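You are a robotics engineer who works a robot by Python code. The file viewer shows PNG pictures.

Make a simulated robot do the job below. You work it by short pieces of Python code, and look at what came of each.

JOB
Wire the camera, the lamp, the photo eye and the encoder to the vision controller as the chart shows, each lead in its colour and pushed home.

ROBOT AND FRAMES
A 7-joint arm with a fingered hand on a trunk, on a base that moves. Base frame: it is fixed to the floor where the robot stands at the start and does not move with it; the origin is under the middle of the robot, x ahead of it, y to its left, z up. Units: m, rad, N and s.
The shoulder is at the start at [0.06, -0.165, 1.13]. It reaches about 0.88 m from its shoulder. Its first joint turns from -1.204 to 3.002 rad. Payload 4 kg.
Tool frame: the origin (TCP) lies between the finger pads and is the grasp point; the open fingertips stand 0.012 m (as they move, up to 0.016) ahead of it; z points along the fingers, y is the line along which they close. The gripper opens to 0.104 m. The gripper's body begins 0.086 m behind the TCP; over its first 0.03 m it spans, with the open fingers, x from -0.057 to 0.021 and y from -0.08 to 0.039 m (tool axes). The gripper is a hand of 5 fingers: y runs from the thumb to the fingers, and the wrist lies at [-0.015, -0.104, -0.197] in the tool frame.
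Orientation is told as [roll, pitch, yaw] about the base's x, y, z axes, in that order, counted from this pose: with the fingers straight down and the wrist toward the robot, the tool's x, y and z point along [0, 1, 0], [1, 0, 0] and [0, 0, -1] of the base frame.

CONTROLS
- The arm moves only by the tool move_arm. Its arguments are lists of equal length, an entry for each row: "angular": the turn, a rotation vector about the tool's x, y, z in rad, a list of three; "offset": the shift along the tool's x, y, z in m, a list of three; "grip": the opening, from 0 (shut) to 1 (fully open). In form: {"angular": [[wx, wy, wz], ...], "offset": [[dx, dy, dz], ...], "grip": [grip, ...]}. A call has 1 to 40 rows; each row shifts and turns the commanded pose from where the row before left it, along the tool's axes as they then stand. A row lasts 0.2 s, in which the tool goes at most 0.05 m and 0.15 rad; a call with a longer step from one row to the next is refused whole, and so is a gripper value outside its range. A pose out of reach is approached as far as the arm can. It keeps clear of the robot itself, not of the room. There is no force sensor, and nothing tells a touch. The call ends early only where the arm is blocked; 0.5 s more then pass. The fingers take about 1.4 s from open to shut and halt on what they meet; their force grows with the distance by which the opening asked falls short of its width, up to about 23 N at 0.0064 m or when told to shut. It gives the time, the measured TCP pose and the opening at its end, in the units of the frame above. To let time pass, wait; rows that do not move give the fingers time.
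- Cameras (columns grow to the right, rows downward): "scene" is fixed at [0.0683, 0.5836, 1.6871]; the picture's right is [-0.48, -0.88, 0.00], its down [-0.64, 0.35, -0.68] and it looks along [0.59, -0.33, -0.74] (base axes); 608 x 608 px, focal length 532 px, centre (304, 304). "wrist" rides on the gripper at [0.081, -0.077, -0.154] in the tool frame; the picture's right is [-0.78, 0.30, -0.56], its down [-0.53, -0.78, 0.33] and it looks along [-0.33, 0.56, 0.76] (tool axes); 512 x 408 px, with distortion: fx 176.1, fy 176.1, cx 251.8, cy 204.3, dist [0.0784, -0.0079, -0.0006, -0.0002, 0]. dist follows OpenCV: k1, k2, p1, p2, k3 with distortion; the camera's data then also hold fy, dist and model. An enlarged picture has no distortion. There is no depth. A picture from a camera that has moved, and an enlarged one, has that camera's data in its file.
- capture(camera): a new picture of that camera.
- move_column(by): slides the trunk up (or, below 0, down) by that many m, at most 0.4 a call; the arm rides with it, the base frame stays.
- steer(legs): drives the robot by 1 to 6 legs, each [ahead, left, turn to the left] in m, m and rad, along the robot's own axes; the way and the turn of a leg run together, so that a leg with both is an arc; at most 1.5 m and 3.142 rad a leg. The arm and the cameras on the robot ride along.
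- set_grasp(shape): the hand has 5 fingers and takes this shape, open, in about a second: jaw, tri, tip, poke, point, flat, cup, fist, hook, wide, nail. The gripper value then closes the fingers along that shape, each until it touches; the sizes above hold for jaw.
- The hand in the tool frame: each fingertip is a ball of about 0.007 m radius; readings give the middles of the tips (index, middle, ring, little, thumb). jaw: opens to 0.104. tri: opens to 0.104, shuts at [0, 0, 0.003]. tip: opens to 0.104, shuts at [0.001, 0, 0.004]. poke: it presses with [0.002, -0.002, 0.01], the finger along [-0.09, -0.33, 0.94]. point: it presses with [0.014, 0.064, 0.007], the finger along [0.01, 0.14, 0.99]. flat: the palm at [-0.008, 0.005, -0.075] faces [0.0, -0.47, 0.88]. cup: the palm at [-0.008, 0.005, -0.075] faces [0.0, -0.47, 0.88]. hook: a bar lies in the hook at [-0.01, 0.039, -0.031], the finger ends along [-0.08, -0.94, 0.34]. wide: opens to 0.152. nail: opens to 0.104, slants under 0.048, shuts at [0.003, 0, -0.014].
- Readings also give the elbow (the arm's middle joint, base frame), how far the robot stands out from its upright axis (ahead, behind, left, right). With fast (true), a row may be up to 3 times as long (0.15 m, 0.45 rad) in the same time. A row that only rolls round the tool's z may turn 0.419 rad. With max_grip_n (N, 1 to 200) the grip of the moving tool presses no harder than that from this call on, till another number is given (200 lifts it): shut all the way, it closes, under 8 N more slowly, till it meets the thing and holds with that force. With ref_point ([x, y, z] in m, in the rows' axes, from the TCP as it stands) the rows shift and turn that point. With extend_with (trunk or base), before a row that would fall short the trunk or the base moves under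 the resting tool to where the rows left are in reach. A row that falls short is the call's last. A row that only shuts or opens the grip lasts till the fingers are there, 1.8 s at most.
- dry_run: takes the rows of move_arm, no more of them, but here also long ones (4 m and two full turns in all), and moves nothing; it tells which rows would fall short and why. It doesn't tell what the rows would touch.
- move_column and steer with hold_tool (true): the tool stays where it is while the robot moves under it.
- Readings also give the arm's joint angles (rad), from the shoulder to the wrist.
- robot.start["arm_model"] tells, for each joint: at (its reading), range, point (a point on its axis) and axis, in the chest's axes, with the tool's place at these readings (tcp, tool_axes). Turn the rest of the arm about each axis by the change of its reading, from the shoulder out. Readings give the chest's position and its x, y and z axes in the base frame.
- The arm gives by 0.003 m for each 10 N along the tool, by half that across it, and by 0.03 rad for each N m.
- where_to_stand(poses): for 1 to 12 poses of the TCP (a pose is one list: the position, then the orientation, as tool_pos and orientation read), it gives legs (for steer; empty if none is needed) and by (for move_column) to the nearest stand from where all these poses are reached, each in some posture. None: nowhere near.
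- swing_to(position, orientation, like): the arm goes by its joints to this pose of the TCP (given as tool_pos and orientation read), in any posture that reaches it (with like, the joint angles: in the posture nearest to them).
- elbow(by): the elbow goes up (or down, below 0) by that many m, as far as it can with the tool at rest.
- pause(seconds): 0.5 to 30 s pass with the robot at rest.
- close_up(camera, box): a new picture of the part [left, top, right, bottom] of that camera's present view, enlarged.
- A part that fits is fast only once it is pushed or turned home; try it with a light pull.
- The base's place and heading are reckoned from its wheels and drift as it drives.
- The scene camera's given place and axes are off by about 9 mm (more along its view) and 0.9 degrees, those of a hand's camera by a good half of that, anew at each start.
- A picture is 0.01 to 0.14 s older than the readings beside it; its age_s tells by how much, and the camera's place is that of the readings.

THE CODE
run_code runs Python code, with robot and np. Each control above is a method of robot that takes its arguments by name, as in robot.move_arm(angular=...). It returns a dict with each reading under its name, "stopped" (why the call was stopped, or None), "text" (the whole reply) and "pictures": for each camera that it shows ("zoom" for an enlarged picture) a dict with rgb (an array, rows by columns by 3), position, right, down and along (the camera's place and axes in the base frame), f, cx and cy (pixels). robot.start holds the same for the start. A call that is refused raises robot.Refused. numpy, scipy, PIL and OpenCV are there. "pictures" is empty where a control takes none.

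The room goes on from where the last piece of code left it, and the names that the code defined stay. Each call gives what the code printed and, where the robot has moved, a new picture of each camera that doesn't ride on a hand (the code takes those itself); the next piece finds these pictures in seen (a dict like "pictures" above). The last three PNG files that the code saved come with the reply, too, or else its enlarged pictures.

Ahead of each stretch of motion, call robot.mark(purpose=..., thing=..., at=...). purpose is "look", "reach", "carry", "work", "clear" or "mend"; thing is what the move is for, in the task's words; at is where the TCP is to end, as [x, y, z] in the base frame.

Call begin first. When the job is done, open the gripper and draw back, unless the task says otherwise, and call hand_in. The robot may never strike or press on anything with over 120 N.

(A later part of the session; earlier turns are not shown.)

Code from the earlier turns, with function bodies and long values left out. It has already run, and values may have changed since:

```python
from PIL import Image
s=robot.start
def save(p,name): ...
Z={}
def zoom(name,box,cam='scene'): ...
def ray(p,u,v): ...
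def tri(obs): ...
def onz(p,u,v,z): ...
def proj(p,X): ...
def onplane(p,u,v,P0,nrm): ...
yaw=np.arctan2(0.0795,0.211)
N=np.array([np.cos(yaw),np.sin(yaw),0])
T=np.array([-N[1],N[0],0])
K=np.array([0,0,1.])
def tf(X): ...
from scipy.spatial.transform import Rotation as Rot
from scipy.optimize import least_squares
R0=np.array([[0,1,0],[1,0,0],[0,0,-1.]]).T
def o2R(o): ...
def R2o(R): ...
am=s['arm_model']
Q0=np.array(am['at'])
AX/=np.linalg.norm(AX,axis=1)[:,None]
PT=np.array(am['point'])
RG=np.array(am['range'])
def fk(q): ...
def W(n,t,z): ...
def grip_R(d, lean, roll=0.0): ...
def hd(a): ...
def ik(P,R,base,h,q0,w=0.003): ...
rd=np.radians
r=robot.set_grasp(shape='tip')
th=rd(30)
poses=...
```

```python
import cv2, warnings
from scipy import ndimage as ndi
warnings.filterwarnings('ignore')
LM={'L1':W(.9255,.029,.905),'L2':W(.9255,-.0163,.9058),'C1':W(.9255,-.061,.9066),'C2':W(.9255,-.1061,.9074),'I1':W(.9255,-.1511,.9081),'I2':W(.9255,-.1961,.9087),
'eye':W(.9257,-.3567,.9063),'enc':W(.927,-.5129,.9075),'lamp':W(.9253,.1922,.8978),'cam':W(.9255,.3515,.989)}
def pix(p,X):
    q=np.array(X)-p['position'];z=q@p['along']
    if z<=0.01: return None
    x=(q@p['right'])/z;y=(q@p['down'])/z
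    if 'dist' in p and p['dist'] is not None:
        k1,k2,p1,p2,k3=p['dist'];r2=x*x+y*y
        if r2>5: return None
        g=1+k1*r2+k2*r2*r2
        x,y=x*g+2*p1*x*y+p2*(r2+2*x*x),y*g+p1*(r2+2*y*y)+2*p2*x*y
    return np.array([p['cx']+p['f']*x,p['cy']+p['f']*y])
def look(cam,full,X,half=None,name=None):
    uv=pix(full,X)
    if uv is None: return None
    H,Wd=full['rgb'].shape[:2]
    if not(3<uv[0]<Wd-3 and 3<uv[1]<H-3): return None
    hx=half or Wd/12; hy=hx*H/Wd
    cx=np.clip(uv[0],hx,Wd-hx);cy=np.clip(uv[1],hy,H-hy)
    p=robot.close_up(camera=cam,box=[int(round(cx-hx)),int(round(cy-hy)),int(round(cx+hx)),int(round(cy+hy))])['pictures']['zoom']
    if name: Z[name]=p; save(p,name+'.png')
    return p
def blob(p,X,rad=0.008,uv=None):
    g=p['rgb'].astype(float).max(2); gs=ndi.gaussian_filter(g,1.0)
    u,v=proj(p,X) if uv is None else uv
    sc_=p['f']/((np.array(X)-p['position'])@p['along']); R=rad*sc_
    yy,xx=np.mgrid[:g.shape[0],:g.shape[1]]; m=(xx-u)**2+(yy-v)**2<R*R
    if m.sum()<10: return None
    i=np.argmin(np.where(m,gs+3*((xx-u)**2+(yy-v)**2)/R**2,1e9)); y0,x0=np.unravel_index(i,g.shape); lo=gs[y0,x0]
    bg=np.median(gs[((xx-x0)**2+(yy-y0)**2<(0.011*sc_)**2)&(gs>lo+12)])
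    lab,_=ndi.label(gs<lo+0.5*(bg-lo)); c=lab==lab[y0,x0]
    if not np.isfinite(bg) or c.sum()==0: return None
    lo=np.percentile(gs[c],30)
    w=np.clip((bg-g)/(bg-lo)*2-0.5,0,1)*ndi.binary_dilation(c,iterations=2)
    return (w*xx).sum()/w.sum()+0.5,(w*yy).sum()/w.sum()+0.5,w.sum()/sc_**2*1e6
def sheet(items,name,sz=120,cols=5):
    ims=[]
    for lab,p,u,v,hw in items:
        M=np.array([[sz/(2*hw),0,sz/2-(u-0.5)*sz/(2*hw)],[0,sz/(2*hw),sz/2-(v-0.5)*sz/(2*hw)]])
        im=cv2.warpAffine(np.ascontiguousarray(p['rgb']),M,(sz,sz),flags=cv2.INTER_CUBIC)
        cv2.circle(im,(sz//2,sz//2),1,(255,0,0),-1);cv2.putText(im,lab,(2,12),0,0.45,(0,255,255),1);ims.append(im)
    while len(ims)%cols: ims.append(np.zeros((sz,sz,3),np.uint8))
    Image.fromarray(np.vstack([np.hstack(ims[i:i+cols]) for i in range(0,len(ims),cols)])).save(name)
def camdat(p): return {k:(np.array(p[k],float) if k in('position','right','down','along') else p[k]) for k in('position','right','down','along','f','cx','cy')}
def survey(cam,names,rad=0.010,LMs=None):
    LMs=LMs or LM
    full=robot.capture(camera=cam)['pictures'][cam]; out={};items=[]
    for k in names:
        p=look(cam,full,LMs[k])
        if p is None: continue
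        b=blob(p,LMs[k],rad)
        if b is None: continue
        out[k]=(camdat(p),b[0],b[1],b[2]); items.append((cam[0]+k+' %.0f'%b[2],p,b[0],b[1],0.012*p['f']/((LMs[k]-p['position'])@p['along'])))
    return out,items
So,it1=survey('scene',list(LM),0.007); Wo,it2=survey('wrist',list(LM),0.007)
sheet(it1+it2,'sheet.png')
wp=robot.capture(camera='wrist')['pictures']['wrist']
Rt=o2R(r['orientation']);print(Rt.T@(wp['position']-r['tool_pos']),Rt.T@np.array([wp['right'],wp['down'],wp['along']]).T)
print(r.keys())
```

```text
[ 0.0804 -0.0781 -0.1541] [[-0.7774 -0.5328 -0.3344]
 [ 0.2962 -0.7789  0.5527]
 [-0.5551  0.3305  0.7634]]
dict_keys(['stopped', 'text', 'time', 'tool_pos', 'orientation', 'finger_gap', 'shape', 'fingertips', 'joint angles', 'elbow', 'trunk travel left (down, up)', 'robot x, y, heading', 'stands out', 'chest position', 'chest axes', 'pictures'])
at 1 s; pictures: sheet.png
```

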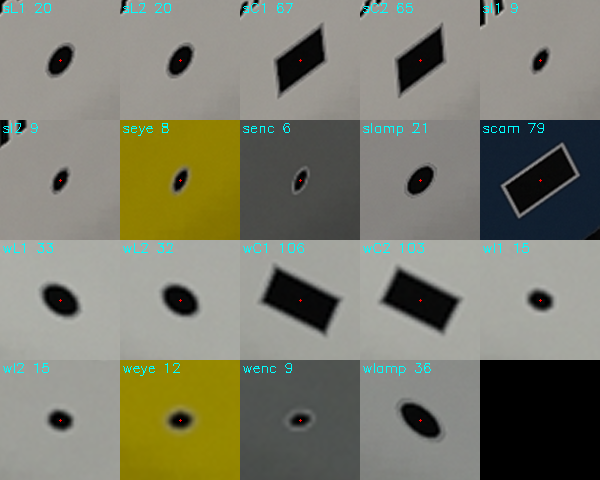

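```python
OBS=[]; stand=0
def addobs(o,cam):
    global shot
    shot+=1
    for k,(c,u,v,a) in o.items(): OBS.append(dict(stand=stand,cam=cam,shot=shot,c=c,k=k,u=u,v=v))
shot=0
addobs(So,'scene');addobs(Wo,'wrist')
def leg_to(B,h,cur):
    x,y,a=cur; d=Rot.from_euler('z',-a).as_matrix()[:2,:2]@(np.array(B[:2])-[x,y]); w=h-a
    if abs(w)<1e-4: return [float(d[0]),float(d[1]),float(w)]
    M=np.array([[np.sin(w)/w,-(1-np.cos(w))/w],[(1-np.cos(w))/w,np.sin(w)/w]])
    return [*map(float,np.linalg.solve(M,d)),float(w)]
lg=leg_to(W(0.21,0.12,0),yaw,r['robot x, y, heading']);print(lg,W(0.21,0.12,0))
robot.mark(purpose='reach',thing='blue lead',at=[0.64,0.33,0.872])
r=robot.steer(legs=[lg]);print(r['text']); stand=1
Wo,it2=survey('wrist',list(LM),0.012); sheet(it2,'sheet.png')
save(robot.capture(camera='wrist')['pictures']['wrist'],'w.png')
```

```text
[0.18720121088525654, 0.1559587587352996, 0.3583278971457573] [0.1542 0.1863 0.    ]
time: 3.3
tool_pos: [0.4864, 0.3834, 1.2371]
orientation: [0.002, 0.002, 0.364]
finger_gap: 0.1042
shape: tip
fingertips: [[0.0006, 0.0573, 0.003], [-0.0088, -0.0031, -0.0471], [-0.0251, -0.0071, -0.0546], [-0.0367, -0.0097, -0.0606], [-0.0001, -0.0599, 0.0021]]
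joint angles: [2.168, 0.284, -1.155, 1.852, -1.501, 1.969, -1.571]
elbow: [0.5529, 0.0783, 1.3241]
trunk travel left (down, up): [-0.625, 0.285]
robot x, y, heading: [0.1539, 0.1886, 0.36]
stands out: [0.445, 0.24, 0.24, 0.312]
chest position: [0.1596, 0.1874, 1.1305]
chest axes: [[0.9341, 0.3569, -0.0021], [-0.3569, 0.9341, 0.0012], [0.0024, -0.0003, 1.0]]
at 3 s; pictures: scene, sheet.png, w.png
```

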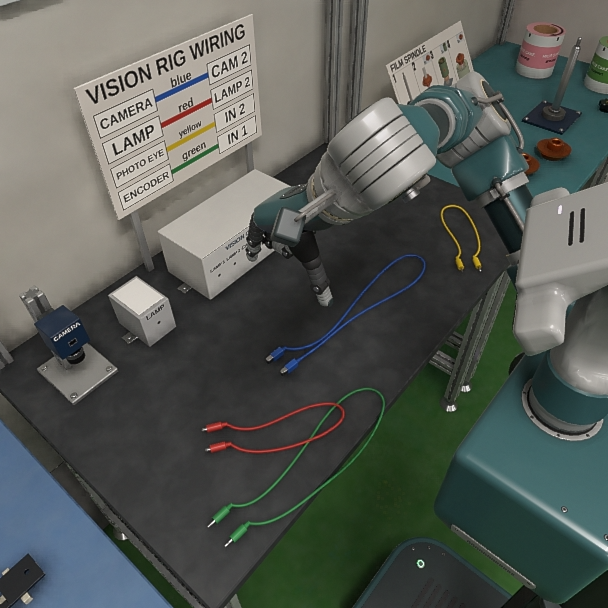

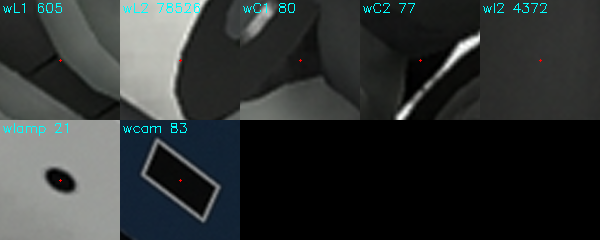

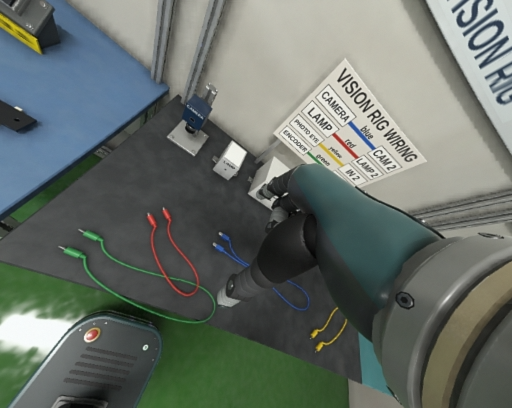

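```python
addobs({k:Wo[k] for k in('lamp','cam')},'wrist')
PL={'b1':(W(.714,.083,.869),85),'b2':(W(.674,.085,.869),85),'r1':(W(.691,.269,.867),55),'r2':(W(.658,.29,.867),55),'g1':(W(.572,.365,.867),87),'g2':(W(.532,.367,.867),87),'y1':(W(.575,-.373,.867),135),'y2':(W(.547,-.402,.867),135)}
fs=robot.capture(camera='scene')['pictures']['scene'];fw=robot.capture(camera='wrist')['pictures']['wrist']
PS={k:look('scene',fs,v[0]) for k,v in PL.items()};PW={k:look('wrist',fw,v[0]) for k,v in PL.items()}
def item(lab,p,X,h=0.035): 
    u,v=proj(p,X);return (lab,p,u,v,h*p['f']/((X-p['position'])@p['along']))
sheet([item(k,PS[k],PL[k][0]) for k in PL],'s1.png',300,4);sheet([item(k,PW[k],PL[k][0]) for k in PL],'s2.png',300,4)
```

```text
at 3 s; pictures: s1.png, s2.png
```

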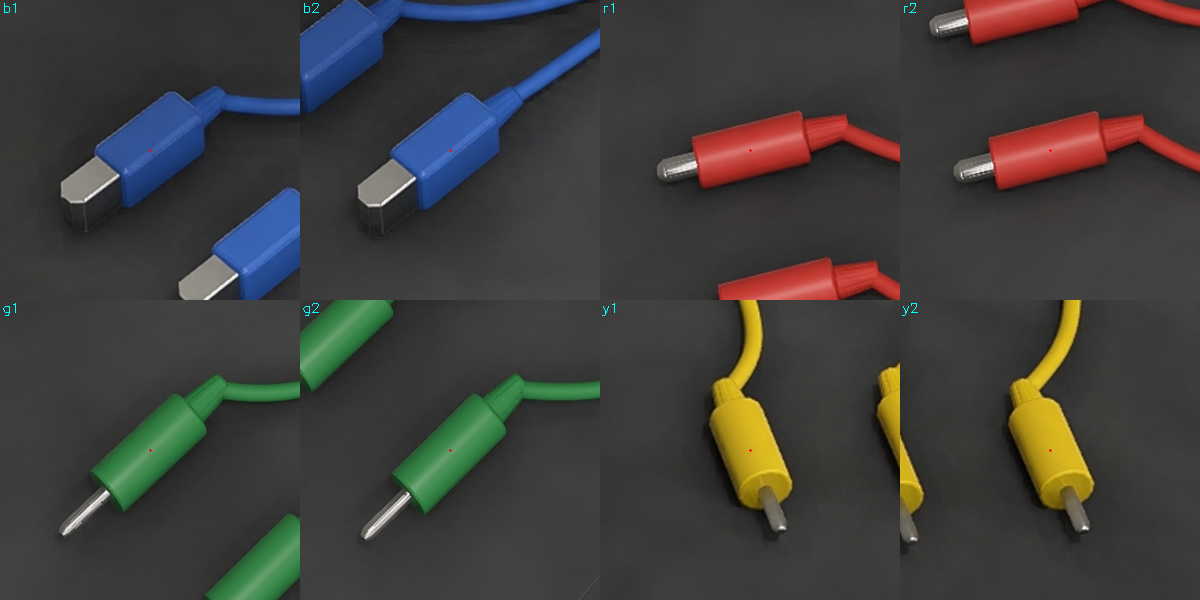

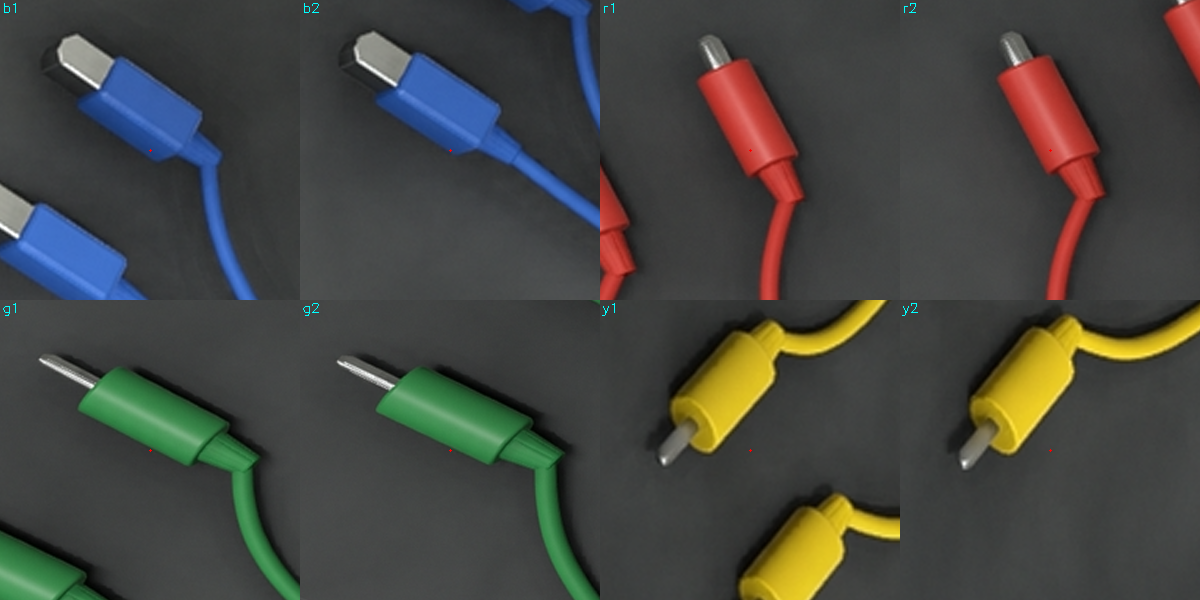

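```python
from scipy.spatial import ConvexHull
DIM={'r':dict(R=.0062,L=.026,rp=.00275,lp=.0095),'g':dict(R=.0062,L=.026,rp=.00175,lp=.014),'y':dict(R=.0062,L=.026,rp=.00175,lp=.014),'b':dict(w=.0055,h=.0072,L=.025,pw=.004,ph=.006,lp=.013)}
_a=np.linspace(0,2*np.pi,40,endpoint=False)
def ring(x,r_): return np.c_[np.full(40,x),r_*np.cos(_a),r_*np.sin(_a)]
def rect(x,w,h,c=0.):
    if c==0: return np.array([[x,a*w,b*h] for a in(1,-1) for b in(1,-1)])
    return np.array([[x,a*(w-c+c*np.cos(t)),b*(h-c+c*np.sin(t))] for a in(1,-1) for b in(1,-1) for t in np.linspace(0,np.pi/2,4)])
def parts(c,D=None):
    D=D or DIM[c];L=D['L']
    rel=np.vstack([ring(-L,.0038),ring(-L-.0098,.0024)])
    if c=='b':
        w,h=D['w'],D['h'];e=.0013
        body=np.vstack([rect(0,w-.0005,h-.0005,e),rect(-.0005,w,h,e),rect(-L+e,w,h,e),rect(-L+.3*e,w-.3*e,h-.3*e,e),rect(-L,w-e,h-e,e*.5)])
        pin=np.vstack([rect(0,D['pw'],D['ph']),rect(D['lp']-.0022,D['pw'],D['ph']),rect(D['lp'],D['pw']-.0022,D['ph']-.0002)])
    else:
        R=D['R'];body=np.vstack([ring(0,R-.0004),ring(-.0004,R),ring(-L+.001,R),ring(-L+.0003,R-.0003),ring(-L,R-.001)])
        pin=np.vstack([ring(0,D['rp']),ring(D['lp']-.0022,D['rp']),ring(D['lp'],D['rp']*.35)])
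    return body,rel,pin
def projN(p,X):
    q=X-p['position'];z=q@p['along'];return np.c_[p['cx']+p['f']*(q@p['right'])/z,p['cy']+p['f']*(q@p['down'])/z]
def chroma(rgb,c):
    a=rgb.astype(np.float32);R,G,B=a[...,0],a[...,1],a[...,2]
    return {'r':R-(G+B)/2,'g':G-(R+B)/2-np.maximum(0,R-B)*.7-np.maximum(0,B-R)*.7,'b':B-(R+G)/2-np.maximum(0,G-R)*.2,'y':(R+G)/2-B-np.abs(R-G)*.3}[c]
def contour(p,c,X,rad=0.035,minc=14):
    ch=cv2.GaussianBlur(chroma(p['rgb'],c),(0,0),0.7); mx=ndi.grey_dilation(ch,size=(7,7))
    fld=ch-np.maximum(0.5*mx,minc); up=cv2.resize(fld,None,fx=3,fy=3,interpolation=cv2.INTER_LINEAR)
    m=ndi.binary_fill_holes(up>0).astype(np.uint8)
    cs,_=cv2.findContours(m,cv2.RETR_EXTERNAL,cv2.CHAIN_APPROX_NONE)
    pts=np.vstack([k[::5,0] for k in cs if len(k)>60]+[np.zeros((0,2))]); pts=(pts+.5)/3
    sc_=p['f']/((X-p['position'])@p['along']); H,Wd=ch.shape
    ok=(np.linalg.norm(pts-proj(p,X),axis=1)<rad*sc_)&(pts[:,0]>2)&(pts[:,1]>2)&(pts[:,0]<Wd-2)&(pts[:,1]<H-2)
    return pts[ok],sc_
def sdist(p,pts,prts,P,R):
    o=[]
    for b in prts:
        E=ConvexHull(projN(p,b@R.T+P)).equations; o.append((pts@E[:,:2].T+E[:,2]).max(1))
    return np.min(o,0)
def axR(d):
    d=np.array(d,float)/np.linalg.norm(d);y=np.cross(K,d);y/=np.linalg.norm(y);return np.array([d,y,np.cross(d,y)]).T
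def overlay(lab,p,c,P,R,h=0.03,sz=400,extra=(),ctr=None,D=None):
    X=P-R[:,0]*.008 if ctr is None else ctr;u,v=proj(p,X);hw=h*p['f']/((X-p['position'])@p['along']);k=sz/(2*hw)
    M=np.array([[k,0,sz/2-(u-.5)*k-.5],[0,k,sz/2-(v-.5)*k-.5]])
    im=cv2.warpAffine(np.ascontiguousarray(p['rgb']),M,(sz,sz),flags=cv2.INTER_CUBIC)
    im=(255*(im/255.)**.75).astype(np.uint8)
    if c:
      for b in parts(c,D):
        q=projN(p,b@R.T+P);q=q[ConvexHull(q).vertices];q=(q-[u,v])*k+sz/2-.5
        cv2.polylines(im,[np.round(q*16).astype(np.int32)],True,(255,0,255),1,cv2.LINE_AA,4)
    for Y in extra:
        q=(np.array(proj(p,Y))-[u,v])*k+sz/2-.5; cv2.drawMarker(im,tuple(int(round(a)) for a in q),(0,255,255),cv2.MARKER_CROSS,9,1)
    cv2.putText(im,lab,(2,12),0,0.45,(0,255,255),1);return im
def grid(ims,name,cols=4):
    ims=list(ims)
    while len(ims)%cols: ims.append(np.zeros_like(ims[0]))
    Image.fromarray(np.vstack([np.hstack(ims[i:i+cols]) for i in range(0,len(ims),cols)])).save(name)
def body_guess(p,c,X,rad=0.025):
    ch=chroma(p['rgb'],c)>25; dt=ndi.distance_transform_edt(ch); sc_=p['f']/((X-p['position'])@p['along']);u,v=proj(p,X)
    yy,xx=np.mgrid[:ch.shape[0],:ch.shape[1]]
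    lab,n_=ndi.label(dt>.0042*sc_); cs=[(ndi.center_of_mass(lab==i+1)[::-1]) for i in range(n_) if (lab==i+1).sum()>20]
    cs=np.array(cs)+.5; return cs[np.argmin(np.linalg.norm(cs-[u,v],axis=1))]
def fit_table(p,c,X,ang,z,free=False,uv=None):
    uv=body_guess(p,c,X) if uv is None else uv; C0=onz(p,*uv,z); pts,sc_=contour(p,c,C0,0.026)
    keys=(['w','h','L'] if c=='b' else ['R','L']) if free else []
    def un(x):
        D=dict(DIM[c]); 
        for i,k in enumerate(keys): D[k]+=x[3+i]*1e-3
        R=axR(hd(ang+x[2]*3));C=C0+np.array([x[0],x[1],0])*1e-3;return C,R,D
    def f(x):
        C,R,D=un(x);return sdist(p,pts,parts(c,D)[:2],C+R[:,0]*D['L']/2,R)/sc_*1e3
    x=np.zeros(3+len(keys))
    for fs_ in(1.,.2): x=least_squares(f,x,loss='cauchy',f_scale=fs_,diff_step=None,x_scale=1.).x
    C,R,D=un(x);return C,R,D,ang+x[2]*3,np.median(abs(f(x)))
ims=[];ims2=[]
for k,(X,a) in PL.items():
    for nm,PP,L_ in(('s',PS,ims),('w',PW,ims2)):
        C,R,D,an,e=fit_table(PP[k],k[0],X,a,X[2],True); print(k,nm,tf(C),round(an,1),{a_:round(b*1e3,2) for a_,b in D.items()},round(e,3))
        L_.append(overlay(k,PP[k],k[0],C+R[:,0]*D['L']/2,R,sz=300,D=D))
grid(ims,'s1.png');grid(ims2,'s2.png')
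```

```text
b1 s [0.7141 0.0824 0.869 ] 85.3 {'w': np.float64(5.65), 'h': np.float64(7.11), 'L': np.float64(24.64), 'pw': 4.0, 'ph': 6.0, 'lp': 13.0} 0.094
b1 w [0.7211 0.0886 0.869 ] 85.4 {'w': np.float64(5.56), 'h': np.float64(7.15), 'L': np.float64(23.45), 'pw': 4.0, 'ph': 6.0, 'lp': 13.0} 0.089
b2 s [0.6747 0.0855 0.869 ] 85.4 {'w': np.float64(5.65), 'h': np.float64(7.17), 'L': np.float64(24.49), 'pw': 4.0, 'ph': 6.0, 'lp': 13.0} 0.097
b2 w [0.682  0.0908 0.869 ] 85.6 {'w': np.float64(7.53), 'h': np.float64(0.71), 'L': np.float64(24.31), 'pw': 4.0, 'ph': 6.0, 'lp': 13.0} 0.088
r1 s [0.6909 0.2686 0.867 ] 56.6 {'R': np.float64(5.93), 'L': np.float64(25.76), 'rp': 2.75, 'lp': 9.5} 0.039
r1 w [0.6974 0.2736 0.867 ] 56.7 {'R': np.float64(5.77), 'L': np.float64(25.25), 'rp': 2.75, 'lp': 9.5} 0.048
r2 s [0.6584 0.2902 0.867 ] 56.5 {'R': np.float64(5.93), 'L': np.float64(25.8), 'rp': 2.75, 'lp': 9.5} 0.036
r2 w [0.665  0.2949 0.867 ] 56.5 {'R': np.float64(5.8), 'L': np.float64(25.28), 'rp': 2.75, 'lp': 9.5} 0.05
g1 s [0.5719 0.3648 0.867 ] 86.8 {'R': np.float64(5.93), 'L': np.float64(24.72), 'rp': 1.75, 'lp': 14.0} 0.036
g1 w [0.5788 0.3691 0.867 ] 87.1 {'R': np.float64(5.84), 'L': np.float64(25.22), 'rp': 1.75, 'lp': 14.0} 0.038
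g2 s [0.5317 0.367  0.867 ] 86.8 {'R': np.float64(5.91), 'L': np.float64(24.77), 'rp': 1.75, 'lp': 14.0} 0.035
g2 w [0.5388 0.3709 0.867 ] 87.1 {'R': np.float64(5.89), 'L': np.float64(25.42), 'rp': 1.75, 'lp': 14.0} 0.042
y1 s [ 0.5747 -0.3726  0.867 ] 135.1 {'R': np.float64(5.83), 'L': np.float64(26.39), 'rp': 1.75, 'lp': 14.0} 0.091
y1 w [ 0.584  -0.3624  0.867 ] 135.7 {'R': np.float64(5.57), 'L': np.float64(26.23), 'rp': 1.75, 'lp': 14.0} 0.207
y2 s [ 0.5465 -0.4015  0.867 ] 135.1 {'R': np.float64(5.83), 'L': np.float64(26.6), 'rp': 1.75, 'lp': 14.0} 0.099
y2 w [ 0.556 -0.391  0.867] 135.3 {'R': np.float64(5.67), 'L': np.float64(26.18), 'rp': 1.75, 'lp': 14.0} 0.2
at 3 s; pictures: s1.png, s2.png
```

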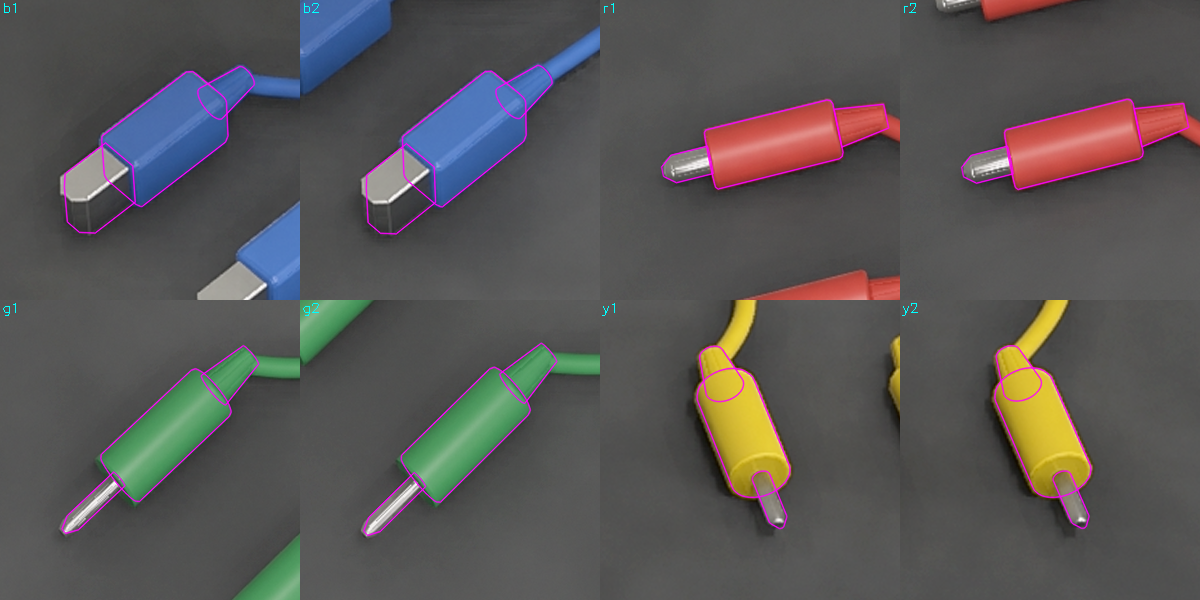

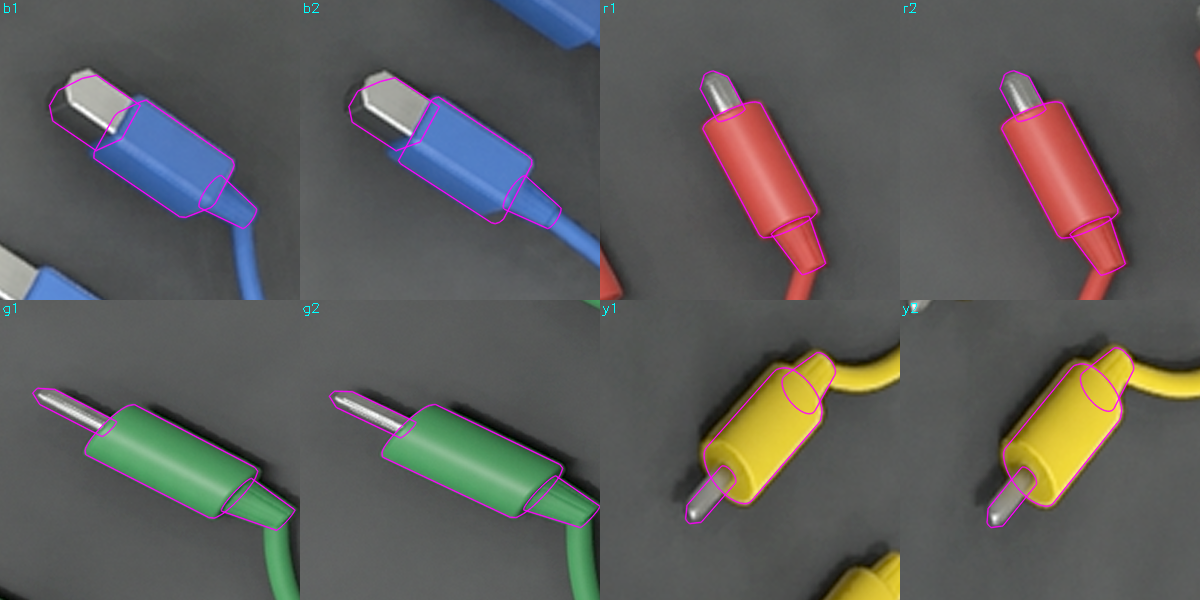

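```python
for c in 'rgy': DIM[c].update(R=.00595,L=.0258)
DIM['b'].update(w=.0056,h=.0072,L=.0247,lp=.0132)
def plugobs(PP,cam,names,newshot=False):
    global shot
    o={}
    for k in names:
        X,a=PL[k]; C,R,D,an,e=fit_table(PP[k],k[0],X,a,X[2]); o[k]=(camdat(PP[k]),*proj(PP[k],C),e); print(k,cam,tf(C),round(an,1),round(e,3))
    if not newshot: shot-=1
    addobs(o,cam)
plugobs(PW,'wrist',list(PL)); plugobs(PS,'scene',list(PL),True)
CT=['L1','L2','C1','C2','I1','I2'];DV=['eye','enc','lamp','cam']
def orth(c):
    Rc=np.array([c['right'],c['down'],c['along']]).T;U,_,V=np.linalg.svd(Rc);return U@V
def corr(c,cam,st=None,cal=None,ns=None):
    cal=cal or CAL; Rc=orth(c); P=np.array(c['position'],float); e=cal[cam]
    P=P+Rc@e[:3];Rc=Rc@Rot.from_rotvec(e[3:]).as_matrix()
    if cam=='wrist':
        if ns is not None: P=P+ns[:3];Rc=Rot.from_rotvec(ns[3:]).as_matrix()@Rc
        b=cal['st'].get(stand if st is None else st,np.zeros(3));Rb=Rot.from_rotvec([0,0,b[2]]).as_matrix()
        P=Rb@(P-PIV)+PIV+[b[0],b[1],0];Rc=Rb@Rc
    o=dict(c);o.update(position=P,right=Rc[:,0],down=Rc[:,1],along=Rc[:,2]);return o
PIV=W(.21,.12,0)
def BA(verbose=True):
    global CAL,LMe,GEO
    plugs=sorted({o['k'] for o in OBS}-set(LM)); sts=sorted({o['stand'] for o in OBS if o['cam']=='wrist'}-{1}); shots=sorted({o['shot'] for o in OBS if o['cam']=='wrist'})
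    def un(x):
        i=12;cal={'wrist':x[:6],'scene':x[6:12],'st':{}}
        for s_ in sts: cal['st'][s_]=x[i:i+3];i+=3
        g=x[i:i+6];i+=6; ps=yaw+g[0];n_=np.array([np.cos(ps),np.sin(ps),0]);t_=np.array([-n_[1],n_[0],0]);O=W(.9255,0,0)+n_*g[1]
        L={k:O+t_*(.029+g[2]-j*(.045+g[3]*.2))+K*(.906+g[4]) for j,k in enumerate(CT)};dn=[]
        for k in DV: a=tf(LM0[k]);L[k]=O+t_*(a[1]+x[i])+K*(a[2]+x[i+1])+n_*x[i+2];dn.append(x[i+2]);i+=3
        zt=.86+g[5]
        for k in plugs: L[k]=np.r_[PL0[k][:2]+x[i:i+2],zt+(.0072 if k[0]=='b' else .006)];i+=2
        ns={s_:x[i+6*j:i+6*j+6] for j,s_ in enumerate(shots)}
        return cal,L,ns,dict(yaw=ps,zt=zt,pitch=.045+g[3]*.2,dn=np.array(dn),n=n_,t=t_)
    nx=12+3*len(sts)+6+12+2*len(plugs)+6*len(shots)
    def f(x,det=False):
        cal,L,ns,G=un(x);res=[];cache={}
        for o in OBS:
            key=(o['shot'],o['cam'])
            if key not in cache: cache[key]=corr(o['c'],o['cam'],o['stand'],cal,ns.get(o['shot']))
            c=cache[key];q=L[o['k']]-c['position'];z=q@c['along'];oc=o['c']
            e=np.array([(q@c['right'])/z-(o['u']-oc['cx'])/oc['f'],(q@c['down'])/z-(o['v']-oc['cy'])/oc['f']])*z*z/np.linalg.norm(q)
            res.append(e/(.00015 if o['k'] in LM else .0003))
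        if det: return np.array(res)
        pr=[x[:3]/.004,x[3:6]/.007,x[6:9]/.007,x[9:12]/.011,G['dn']/.001]+[v/[.006,.006,.01] for v in cal['st'].values()]+[v/np.r_[[.0004]*3,[.001]*3] for v in ns.values()]
        return np.r_[np.ravel(res),np.concatenate(pr)]
    o=least_squares(f,np.zeros(nx),x_scale=.001,loss='soft_l1',f_scale=2.);CAL,LMe,ns,GEO=un(o.x);GEO['ns']=ns
    cov=np.linalg.pinv(o.jac.T@o.jac);sd=np.sqrt(np.diag(cov));e=f(o.x,True)
    if verbose:
        print('wrist',CAL['wrist'],'+-',sd[:6]);print('scene',CAL['scene']);print('stands',CAL['st'])
        j=12+3*len(sts);print('yaw',np.degrees(GEO['yaw']),'zt %.4f +- %.4f'%(GEO['zt'],sd[j+5]),'pitch',GEO['pitch'],'dn',GEO['dn'],'rms',np.sqrt((e**2).mean()))
        print({k:tf(v) for k,v in LMe.items()}); print('bad',[(o_['shot'],o_['k'],np.round(a,1)) for o_,a in zip(OBS,e) if np.abs(a).max()>3])
LM0={k:v.copy() for k,v in LM.items()};PL0={k:v[0].copy() for k,v in PL.items()}
BA()
```

```text
b1 wrist [0.7212 0.0891 0.869 ] 85.4 0.119
b2 wrist [0.682  0.0921 0.869 ] 85.7 0.09
r1 wrist [0.6973 0.2733 0.867 ] 56.4 0.192
r2 wrist [0.6648 0.2947 0.867 ] 56.3 0.164
g1 wrist [0.5788 0.3688 0.867 ] 87.0 0.121
g2 wrist [0.5388 0.3708 0.867 ] 87.1 0.074
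y1 wrist [ 0.5841 -0.3622  0.867 ] 135.0 0.341
y2 wrist [ 0.5561 -0.3909  0.867 ] 135.1 0.488
b1 scene [0.7141 0.0825 0.869 ] 85.3 0.095
b2 scene [0.6747 0.0855 0.869 ] 85.4 0.095
r1 scene [0.6909 0.2686 0.867 ] 56.6 0.039
r2 scene [0.6584 0.2902 0.867 ] 56.5 0.042
g1 scene [0.572  0.3652 0.867 ] 86.8 0.052
g2 scene [0.5317 0.3673 0.867 ] 86.8 0.061
y1 scene [ 0.5747 -0.3727  0.867 ] 135.2 0.204
y2 scene [ 0.5466 -0.4015  0.867 ] 135.2 0.197
wrist [ 0.0001  0.0007  0.0001  0.0059 -0.0012  0.0063] +- [0.0036 0.0035 0.0039 0.0043 0.0029 0.0049]
scene [-0.0018  0.0001 -0.001  -0.0029 -0.011   0.0036]
stands {0: array([0.0003, 0.0012, 0.0062])}
yaw 21.521252373490015 zt 0.8502 +- 0.0094 pitch 0.046056321600180465 dn [-0.0001 -0.0001  0.0001 -0.0002] rms 0.12696064671653548
{'L1': array([0.9407, 0.036 , 0.899 ]), 'L2': array([ 0.9414, -0.0101,  0.899 ]), 'C1': array([ 0.9421, -0.0561,  0.899 ]), 'C2': array([ 0.9428, -0.1022,  0.899 ]), 'I1': array([ 0.9435, -0.1482,  0.899 ]), 'I2': array([ 0.9442, -0.1943,  0.899 ]), 'eye': array([ 0.9466, -0.3591,  0.8942]), 'enc': array([ 0.9491, -0.5192,  0.8941]), 'lamp': array([0.9383, 0.2013, 0.8939]), 'cam': array([0.9355, 0.3617, 0.9877]), 'b1': array([0.7282, 0.0879, 0.8574]), 'b2': array([0.6881, 0.091 , 0.8574]), 'g1': array([0.583 , 0.3737, 0.8562]), 'g2': array([0.5421, 0.3757, 0.8562]), 'r1': array([0.7041, 0.2762, 0.8562]), 'r2': array([0.671 , 0.298 , 0.8562]), 'y1': array([ 0.5869, -0.3677,  0.8562]), 'y2': array([ 0.5585, -0.3963,  0.8562])}
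bad []
at 3 s; pictures: none, as the robot has not moved
```

```python
from scipy.interpolate import CubicSpline, PchipInterpolator
from scipy.spatial.transform import RotationSpline, Slerp
def meas(r): return np.array(r['tool_pos']),o2R(r['orientation'])
CMD=list(meas(r)); GRIP=1.0
def plan(wps,grip=None,v=0.04,w=0.12,nmin=1,ease=True,grip_span=(0,1)):
    # wps: list of (P,R) after the present commanded pose; one smooth path through them
    Ps=np.array([CMD[0]]+[a for a,b in wps]);Rs=Rot.from_matrix(np.array([CMD[1]]+[b for a,b in wps]))
    d=np.maximum(np.linalg.norm(np.diff(Ps,axis=0),axis=1)/v,(Rs[:-1].inv()*Rs[1:]).magnitude()/w);d=np.maximum(d,1e-3);u=np.r_[0,np.cumsum(d)]
    if len(wps)==1: fp=lambda t:Ps[0]+np.outer(t/u[-1],Ps[1]-Ps[0])
    else: fp=PchipInterpolator(u,Ps)
    fr=Slerp(u,Rs)
    tt=np.linspace(0,u[-1],400);pp=fp(tt);rr=fr(tt)
    c=np.r_[0,np.cumsum(np.maximum(np.linalg.norm(np.diff(pp,axis=0),axis=1)/v,(rr[:-1].inv()*rr[1:]).magnitude()/w)+1e-9)]
    if ease and c[-1]>2.5:
        n=int(np.ceil(c[-1]+1.5));n=max(n,nmin);st=np.ones(n);st[0]=.55;st[-1]=.3;st[-2]=min(st[-2],.65)
    else: n=max(nmin,int(np.ceil(c[-1])));st=np.ones(n)
    t=np.interp(np.cumsum(st)/st.sum()*c[-1],c,tt);pp=fp(t);rr=fr(np.clip(t,0,u[-1])).as_matrix()
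    P,R=CMD;ang=[];off=[]
    for p_,r_ in zip(pp,rr):
        off.append([float(a) for a in R.T@(p_-P)]);ang.append([float(a) for a in Rot.from_matrix(R.T@r_).as_rotvec()]);P,R=p_,r_
    g=GRIP if grip is None else grip
    fr_=np.clip((np.arange(1,n+1)/n-grip_span[0])/(grip_span[1]-grip_span[0]),0,1)
    return dict(angular=ang,offset=off,grip=[float(GRIP+(g-GRIP)*a) for a in fr_]),(P,R),g
LOG=[]
def report():
    P,R=meas(r);print('t',r['time'],'stop',r['stopped'],'tcp',tf(P),'err mm',tf(P-CMD[0])*1e3,'rot',tf(Rot.from_matrix(R@CMD[1].T).as_rotvec()),'gap',r['finger_gap'],'\n  q',r['joint angles'],'idx',r['fingertips'][0],'th',r['fingertips'][4],'chest z',r['chest position'][2])
def go(wps,grip=None,dry=False,kw={},**k):
    global r,CMD,GRIP
    rows,end,g=plan(wps,grip,**k)
    if dry: print(len(rows['grip']),'rows',robot.dry_run(**rows)['text']);return
    r=robot.move_arm(**rows,**kw);CMD=list(end);GRIP=g;LOG.append((r['time'],end,{a:b for a,b in r.items() if a!='pictures'}));report()
    if r['stopped'] or 'short' in r['text']: print(r['text'])
C,R_,D_,an,e=fit_table(corr(PW['b1'],'wrist'),'b',LMe['b1'],85,LMe['b1'][2]);print(tf(C),an)
Rg=grip_R(hd(an),th)
hover=C+K*0.075-hd(an)*0.01
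go([(hover,Rg)],grip=0.3,dry=True)
```

```text
[0.7284 0.0875 0.8574] 85.19939863959067
11 rows every row is in reach
fingertips at the last pose, as now bent (base frame): [[0.707, 0.347, 0.931], [0.657, 0.299, 0.969], [0.659, 0.281, 0.968], [0.66, 0.267, 0.967], [0.594, 0.314, 0.931]]
at 3 s; pictures: scene
```

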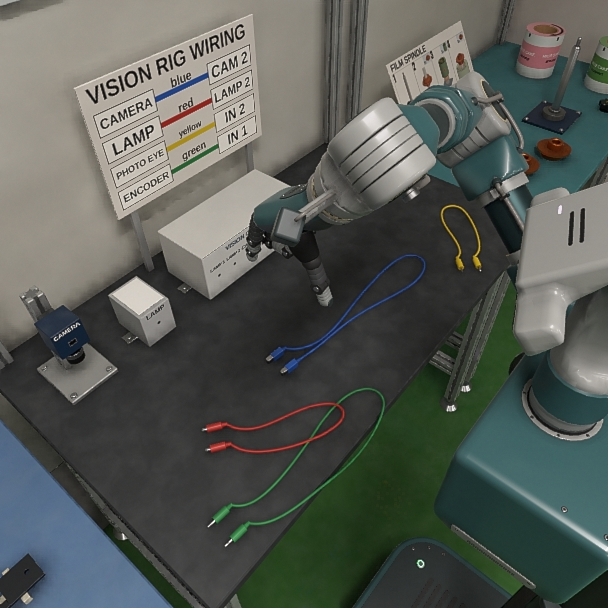

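```python
robot.mark(purpose='reach',thing='blue lead, plug for CAM 2',at=[float(a) for a in C+K*.004])
go([(hover,Rg)],grip=0.26)
def shots():
    global fs,fw
    fs=robot.capture(camera='scene')['pictures']['scene'];fw=robot.capture(camera='wrist')['pictures']['wrist'];save(fw,'w.png')
def survey2(names,rad=0.006,cam='wrist'):
    full=robot.capture(camera=cam)['pictures'][cam]; fc=corr(full,cam); out={};items=[]
    for k in names:
        p=look(cam,fc,LMe[k])
        if p is None: continue
        pc=corr(p,cam); b=blob(pc,LMe[k],rad)
        if b is None: continue
        q=LMe[k]-pc['position'];z=q@pc['along'];sc_=p['f']/z
        area={'L':30,'l':30,'I':13,'e':13,'C':113,'c':113}[k[0]]*abs(q@N)/z
        dv=(np.array(b[:2])-proj(pc,LMe[k]))/sc_*1e3
        ok=0.55<b[2]/area<1.6
        if ok: out[k]=(camdat(p),b[0],b[1],b[2])
        items.append((k+' %.1f %.1f %.1f'%(b[2]/area,*dv),p,b[0],b[1],0.012*sc_))
    if items: sheet(items,'sheet.png',140)
    return out
shots(); Wo=survey2(list(LM),0.012);print(list(Wo))
PW={k:look('wrist',corr(fw,'wrist'),LMe[k]) for k in PL}
sheet([item(k,corr(PW[k],'wrist'),LMe[k]) for k in PL if PW[k]],'s2.png',300,4)
```

```text
t 6.6 stop None tcp [0.7253 0.0789 0.9332] err mm [-2.2032  1.3688  0.8433] rot [-0.0017 -0.0009  0.0025] gap 0.0243 
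  q [1.443, 0.979, -1.536, 2.189, -2.278, 0.977, -1.475] idx [-0.0006, 0.0194, 0.0042] th [0.0003, -0.0218, 0.0028] chest z 1.13
['L1', 'L2', 'C1', 'C2', 'I1', 'I2', 'lamp', 'cam']
at 7 s; pictures: scene, w.png, sheet.png, s2.png
```

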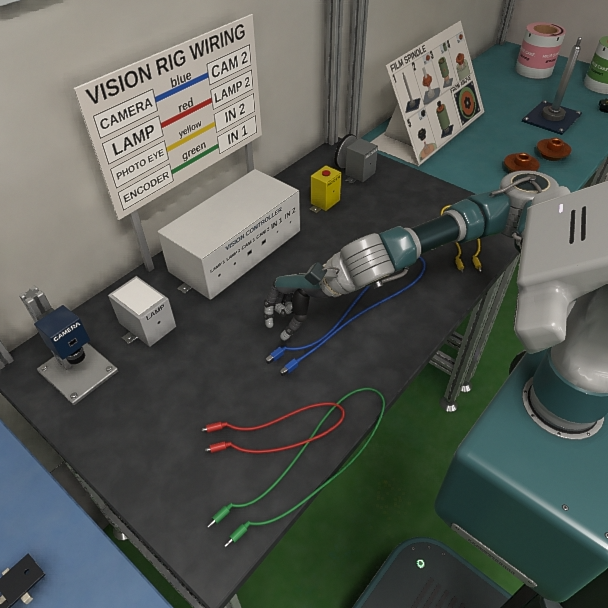

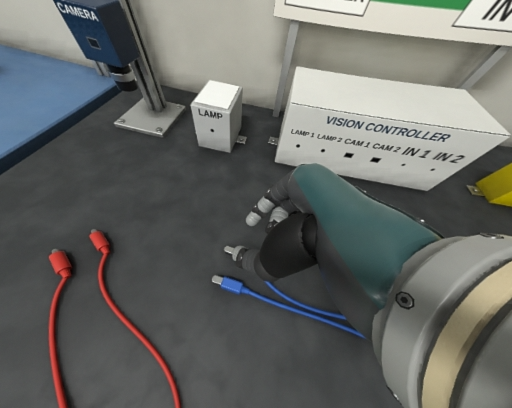

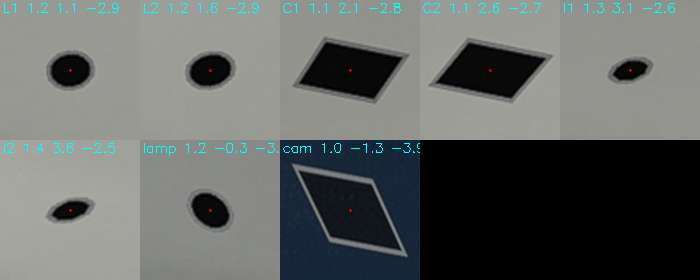

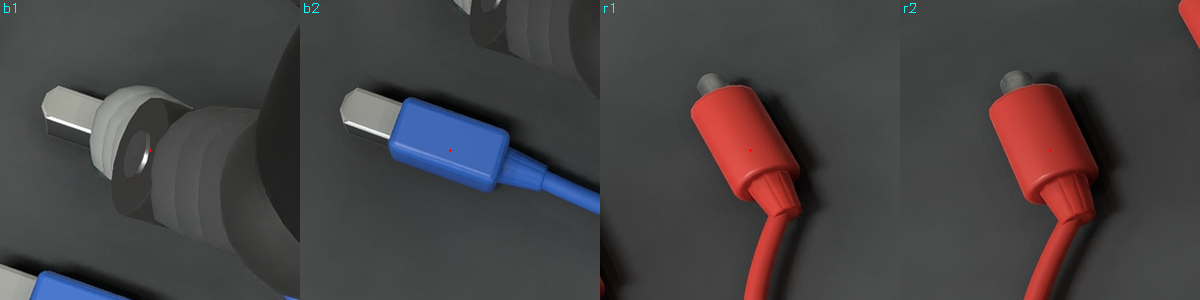

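```python
addobs(Wo,'wrist')
def plugobs2(PP,cam,names):
    global shot
    o={}
    for k in names:
        pc=corr(PP[k],cam); C,R,D,an,e=fit_table(pc,k[0],LMe[k],PL[k][1],LMe[k][2]); o[k]=(camdat(PP[k]),*proj(pc,C),e); print(k,cam,tf(C),round(an,1),round(e,3))
    shot-=1; addobs(o,cam)
plugobs2(PW,'wrist',['b2','r1','r2']); BA()
def tips(r): P,R=meas(r); return np.array(r['fingertips'])@R.T+P
P,R=meas(r)
p=corr(look('scene',corr(fs,'scene'),P-K*.02),'scene'); p2=corr(look('wrist',corr(fw,'wrist'),P),'wrist')
grid([overlay('s',p,None,P,R,h=.06,sz=600,extra=tips(r),ctr=P),overlay('w',p2,None,P,R,h=.04,sz=600,extra=tips(r),ctr=P)],'s1.png',2)
```

```text
b2 wrist [0.6888 0.092  0.8574] 84.9 0.345
r1 wrist [0.7053 0.2777 0.8562] 56.4 0.642
r2 wrist [0.6718 0.2998 0.8562] 55.4 0.633
wrist [ 0.0034  0.0016 -0.0005  0.0037  0.0001  0.0111] +- [0.0028 0.0027 0.0028 0.0025 0.002  0.0031]
scene [-0.0011 -0.0009 -0.0001 -0.0012 -0.0086  0.0095]
stands {0: array([-0.0003,  0.0021,  0.0063])}
yaw 21.178427479640185 zt 0.8529 +- 0.0019 pitch 0.04596662335417213 dn [-0.0002 -0.0002 -0.0001 -0.0002] rms 0.22495823745300378
{'L1': array([0.939 , 0.0316, 0.9024]), 'L2': array([ 0.9395, -0.0144,  0.9024]), 'C1': array([ 0.9399, -0.0603,  0.9024]), 'C2': array([ 0.9403, -0.1063,  0.9024]), 'I1': array([ 0.9407, -0.1523,  0.9024]), 'I2': array([ 0.9412, -0.1982,  0.9024]), 'eye': array([ 0.9425, -0.3627,  0.8976]), 'enc': array([ 0.944 , -0.5222,  0.8976]), 'lamp': array([0.9374, 0.1966, 0.8975]), 'cam': array([0.9358, 0.3566, 0.9907]), 'b1': array([0.7274, 0.0846, 0.8601]), 'b2': array([0.6873, 0.0882, 0.8601]), 'g1': array([0.5841, 0.3709, 0.8589]), 'g2': array([0.5433, 0.3731, 0.8589]), 'r1': array([0.7045, 0.2727, 0.8589]), 'r2': array([0.6715, 0.2947, 0.8589]), 'y1': array([ 0.5835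, -0.3688,  0.8589]), 'y2': array([ 0.555 , -0.3971,  0.8589])}
bad []
at 7 s; pictures: s1.png
```

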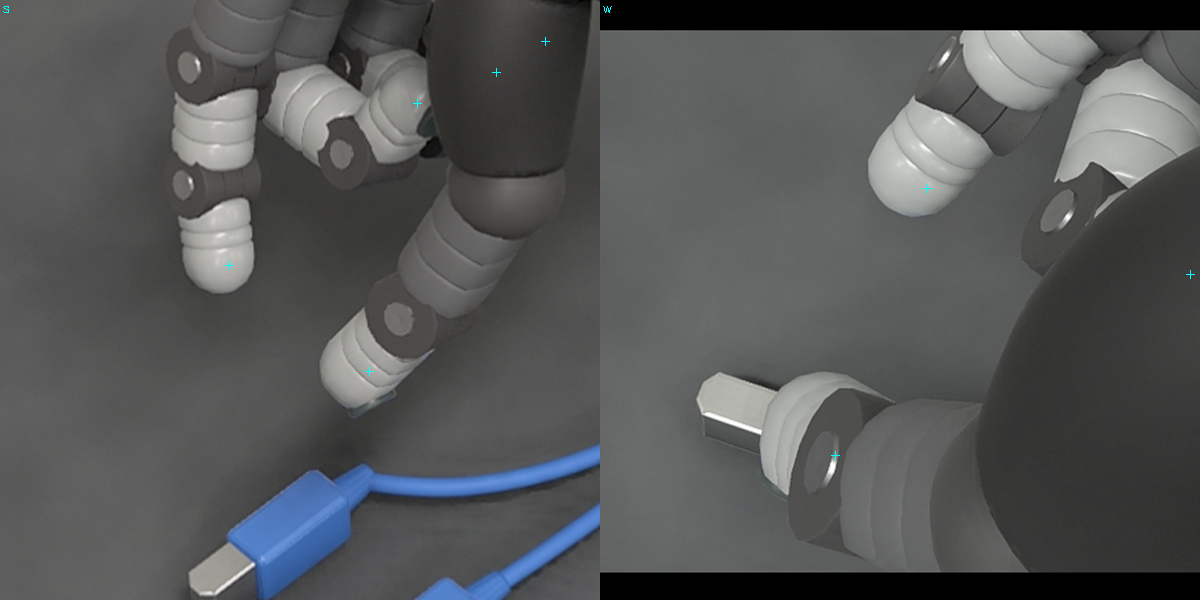

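```python
def ov2px(p,ctr,h,sz,uv):
    u,v=proj(p,ctr);hw=h*p['f']/((ctr-p['position'])@p['along']);k=sz/(2*hw);return (np.array(uv)+.5-sz/2)/k+[u,v]
def ballfit(p,c0,X,a0,a1):
    sc_=p['f']/((X-p['position'])@p['along']);g=ndi.gaussian_filter(p['rgb'].astype(float).mean(2),.7);pts=[]
    for a in np.radians(np.linspace(a0,a1,30)):
        rr=np.linspace(.004,.0105,80)*sc_;xy=c0+np.outer(rr,[np.cos(a),np.sin(a)]);val=ndi.map_coordinates(g,[xy[:,1]-.5,xy[:,0]-.5],order=1)
        pts.append(xy[np.argmin(np.gradient(val))])
    pts=np.array(pts);o=least_squares(lambda x:np.linalg.norm(pts-x[:2],axis=1)-x[2],[*c0,.007*sc_],loss='cauchy',f_scale=.5)
    print('ball r',o.x[2]/sc_,'off mm',(o.x[:2]-proj(p,X))/sc_*1e3,'rms',np.std(o.fun)/sc_*1e3);return o.x[:2]
tp=tips(r)
a1=ballfit(p,ov2px(p,P,.06,600,(217.5,257)),tp[0],0,180)
a2=ballfit(p,ov2px(p,P,.06,600,(356,372)),tp[4],100,215)
a3=ballfit(p2,ov2px(p2,P,.04,600,(315,169)),tp[0],50,215)
TIPOBS=[]
raw_s=look('scene',corr(fs,'scene'),P-K*.02);raw_w=look('wrist',corr(fw,'wrist'),P)
print(raw_s['cx'],p['cx'],raw_w['cx'],p2['cx'])
```

```text
ball r 0.007102781725135255 off mm [-2.1773 -1.4047] rms 0.1109558898223593
ball r 0.008465058856348745 off mm [-1.284  -0.8882] rms 0.152572043746773
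ball r 0.006789358574780665 off mm [-1.616  -2.8336] rms 0.06496565295208932
457.5 457.5 269.6 269.6
at 7 s; pictures: 103_zoom.png, 104_zoom.png
```

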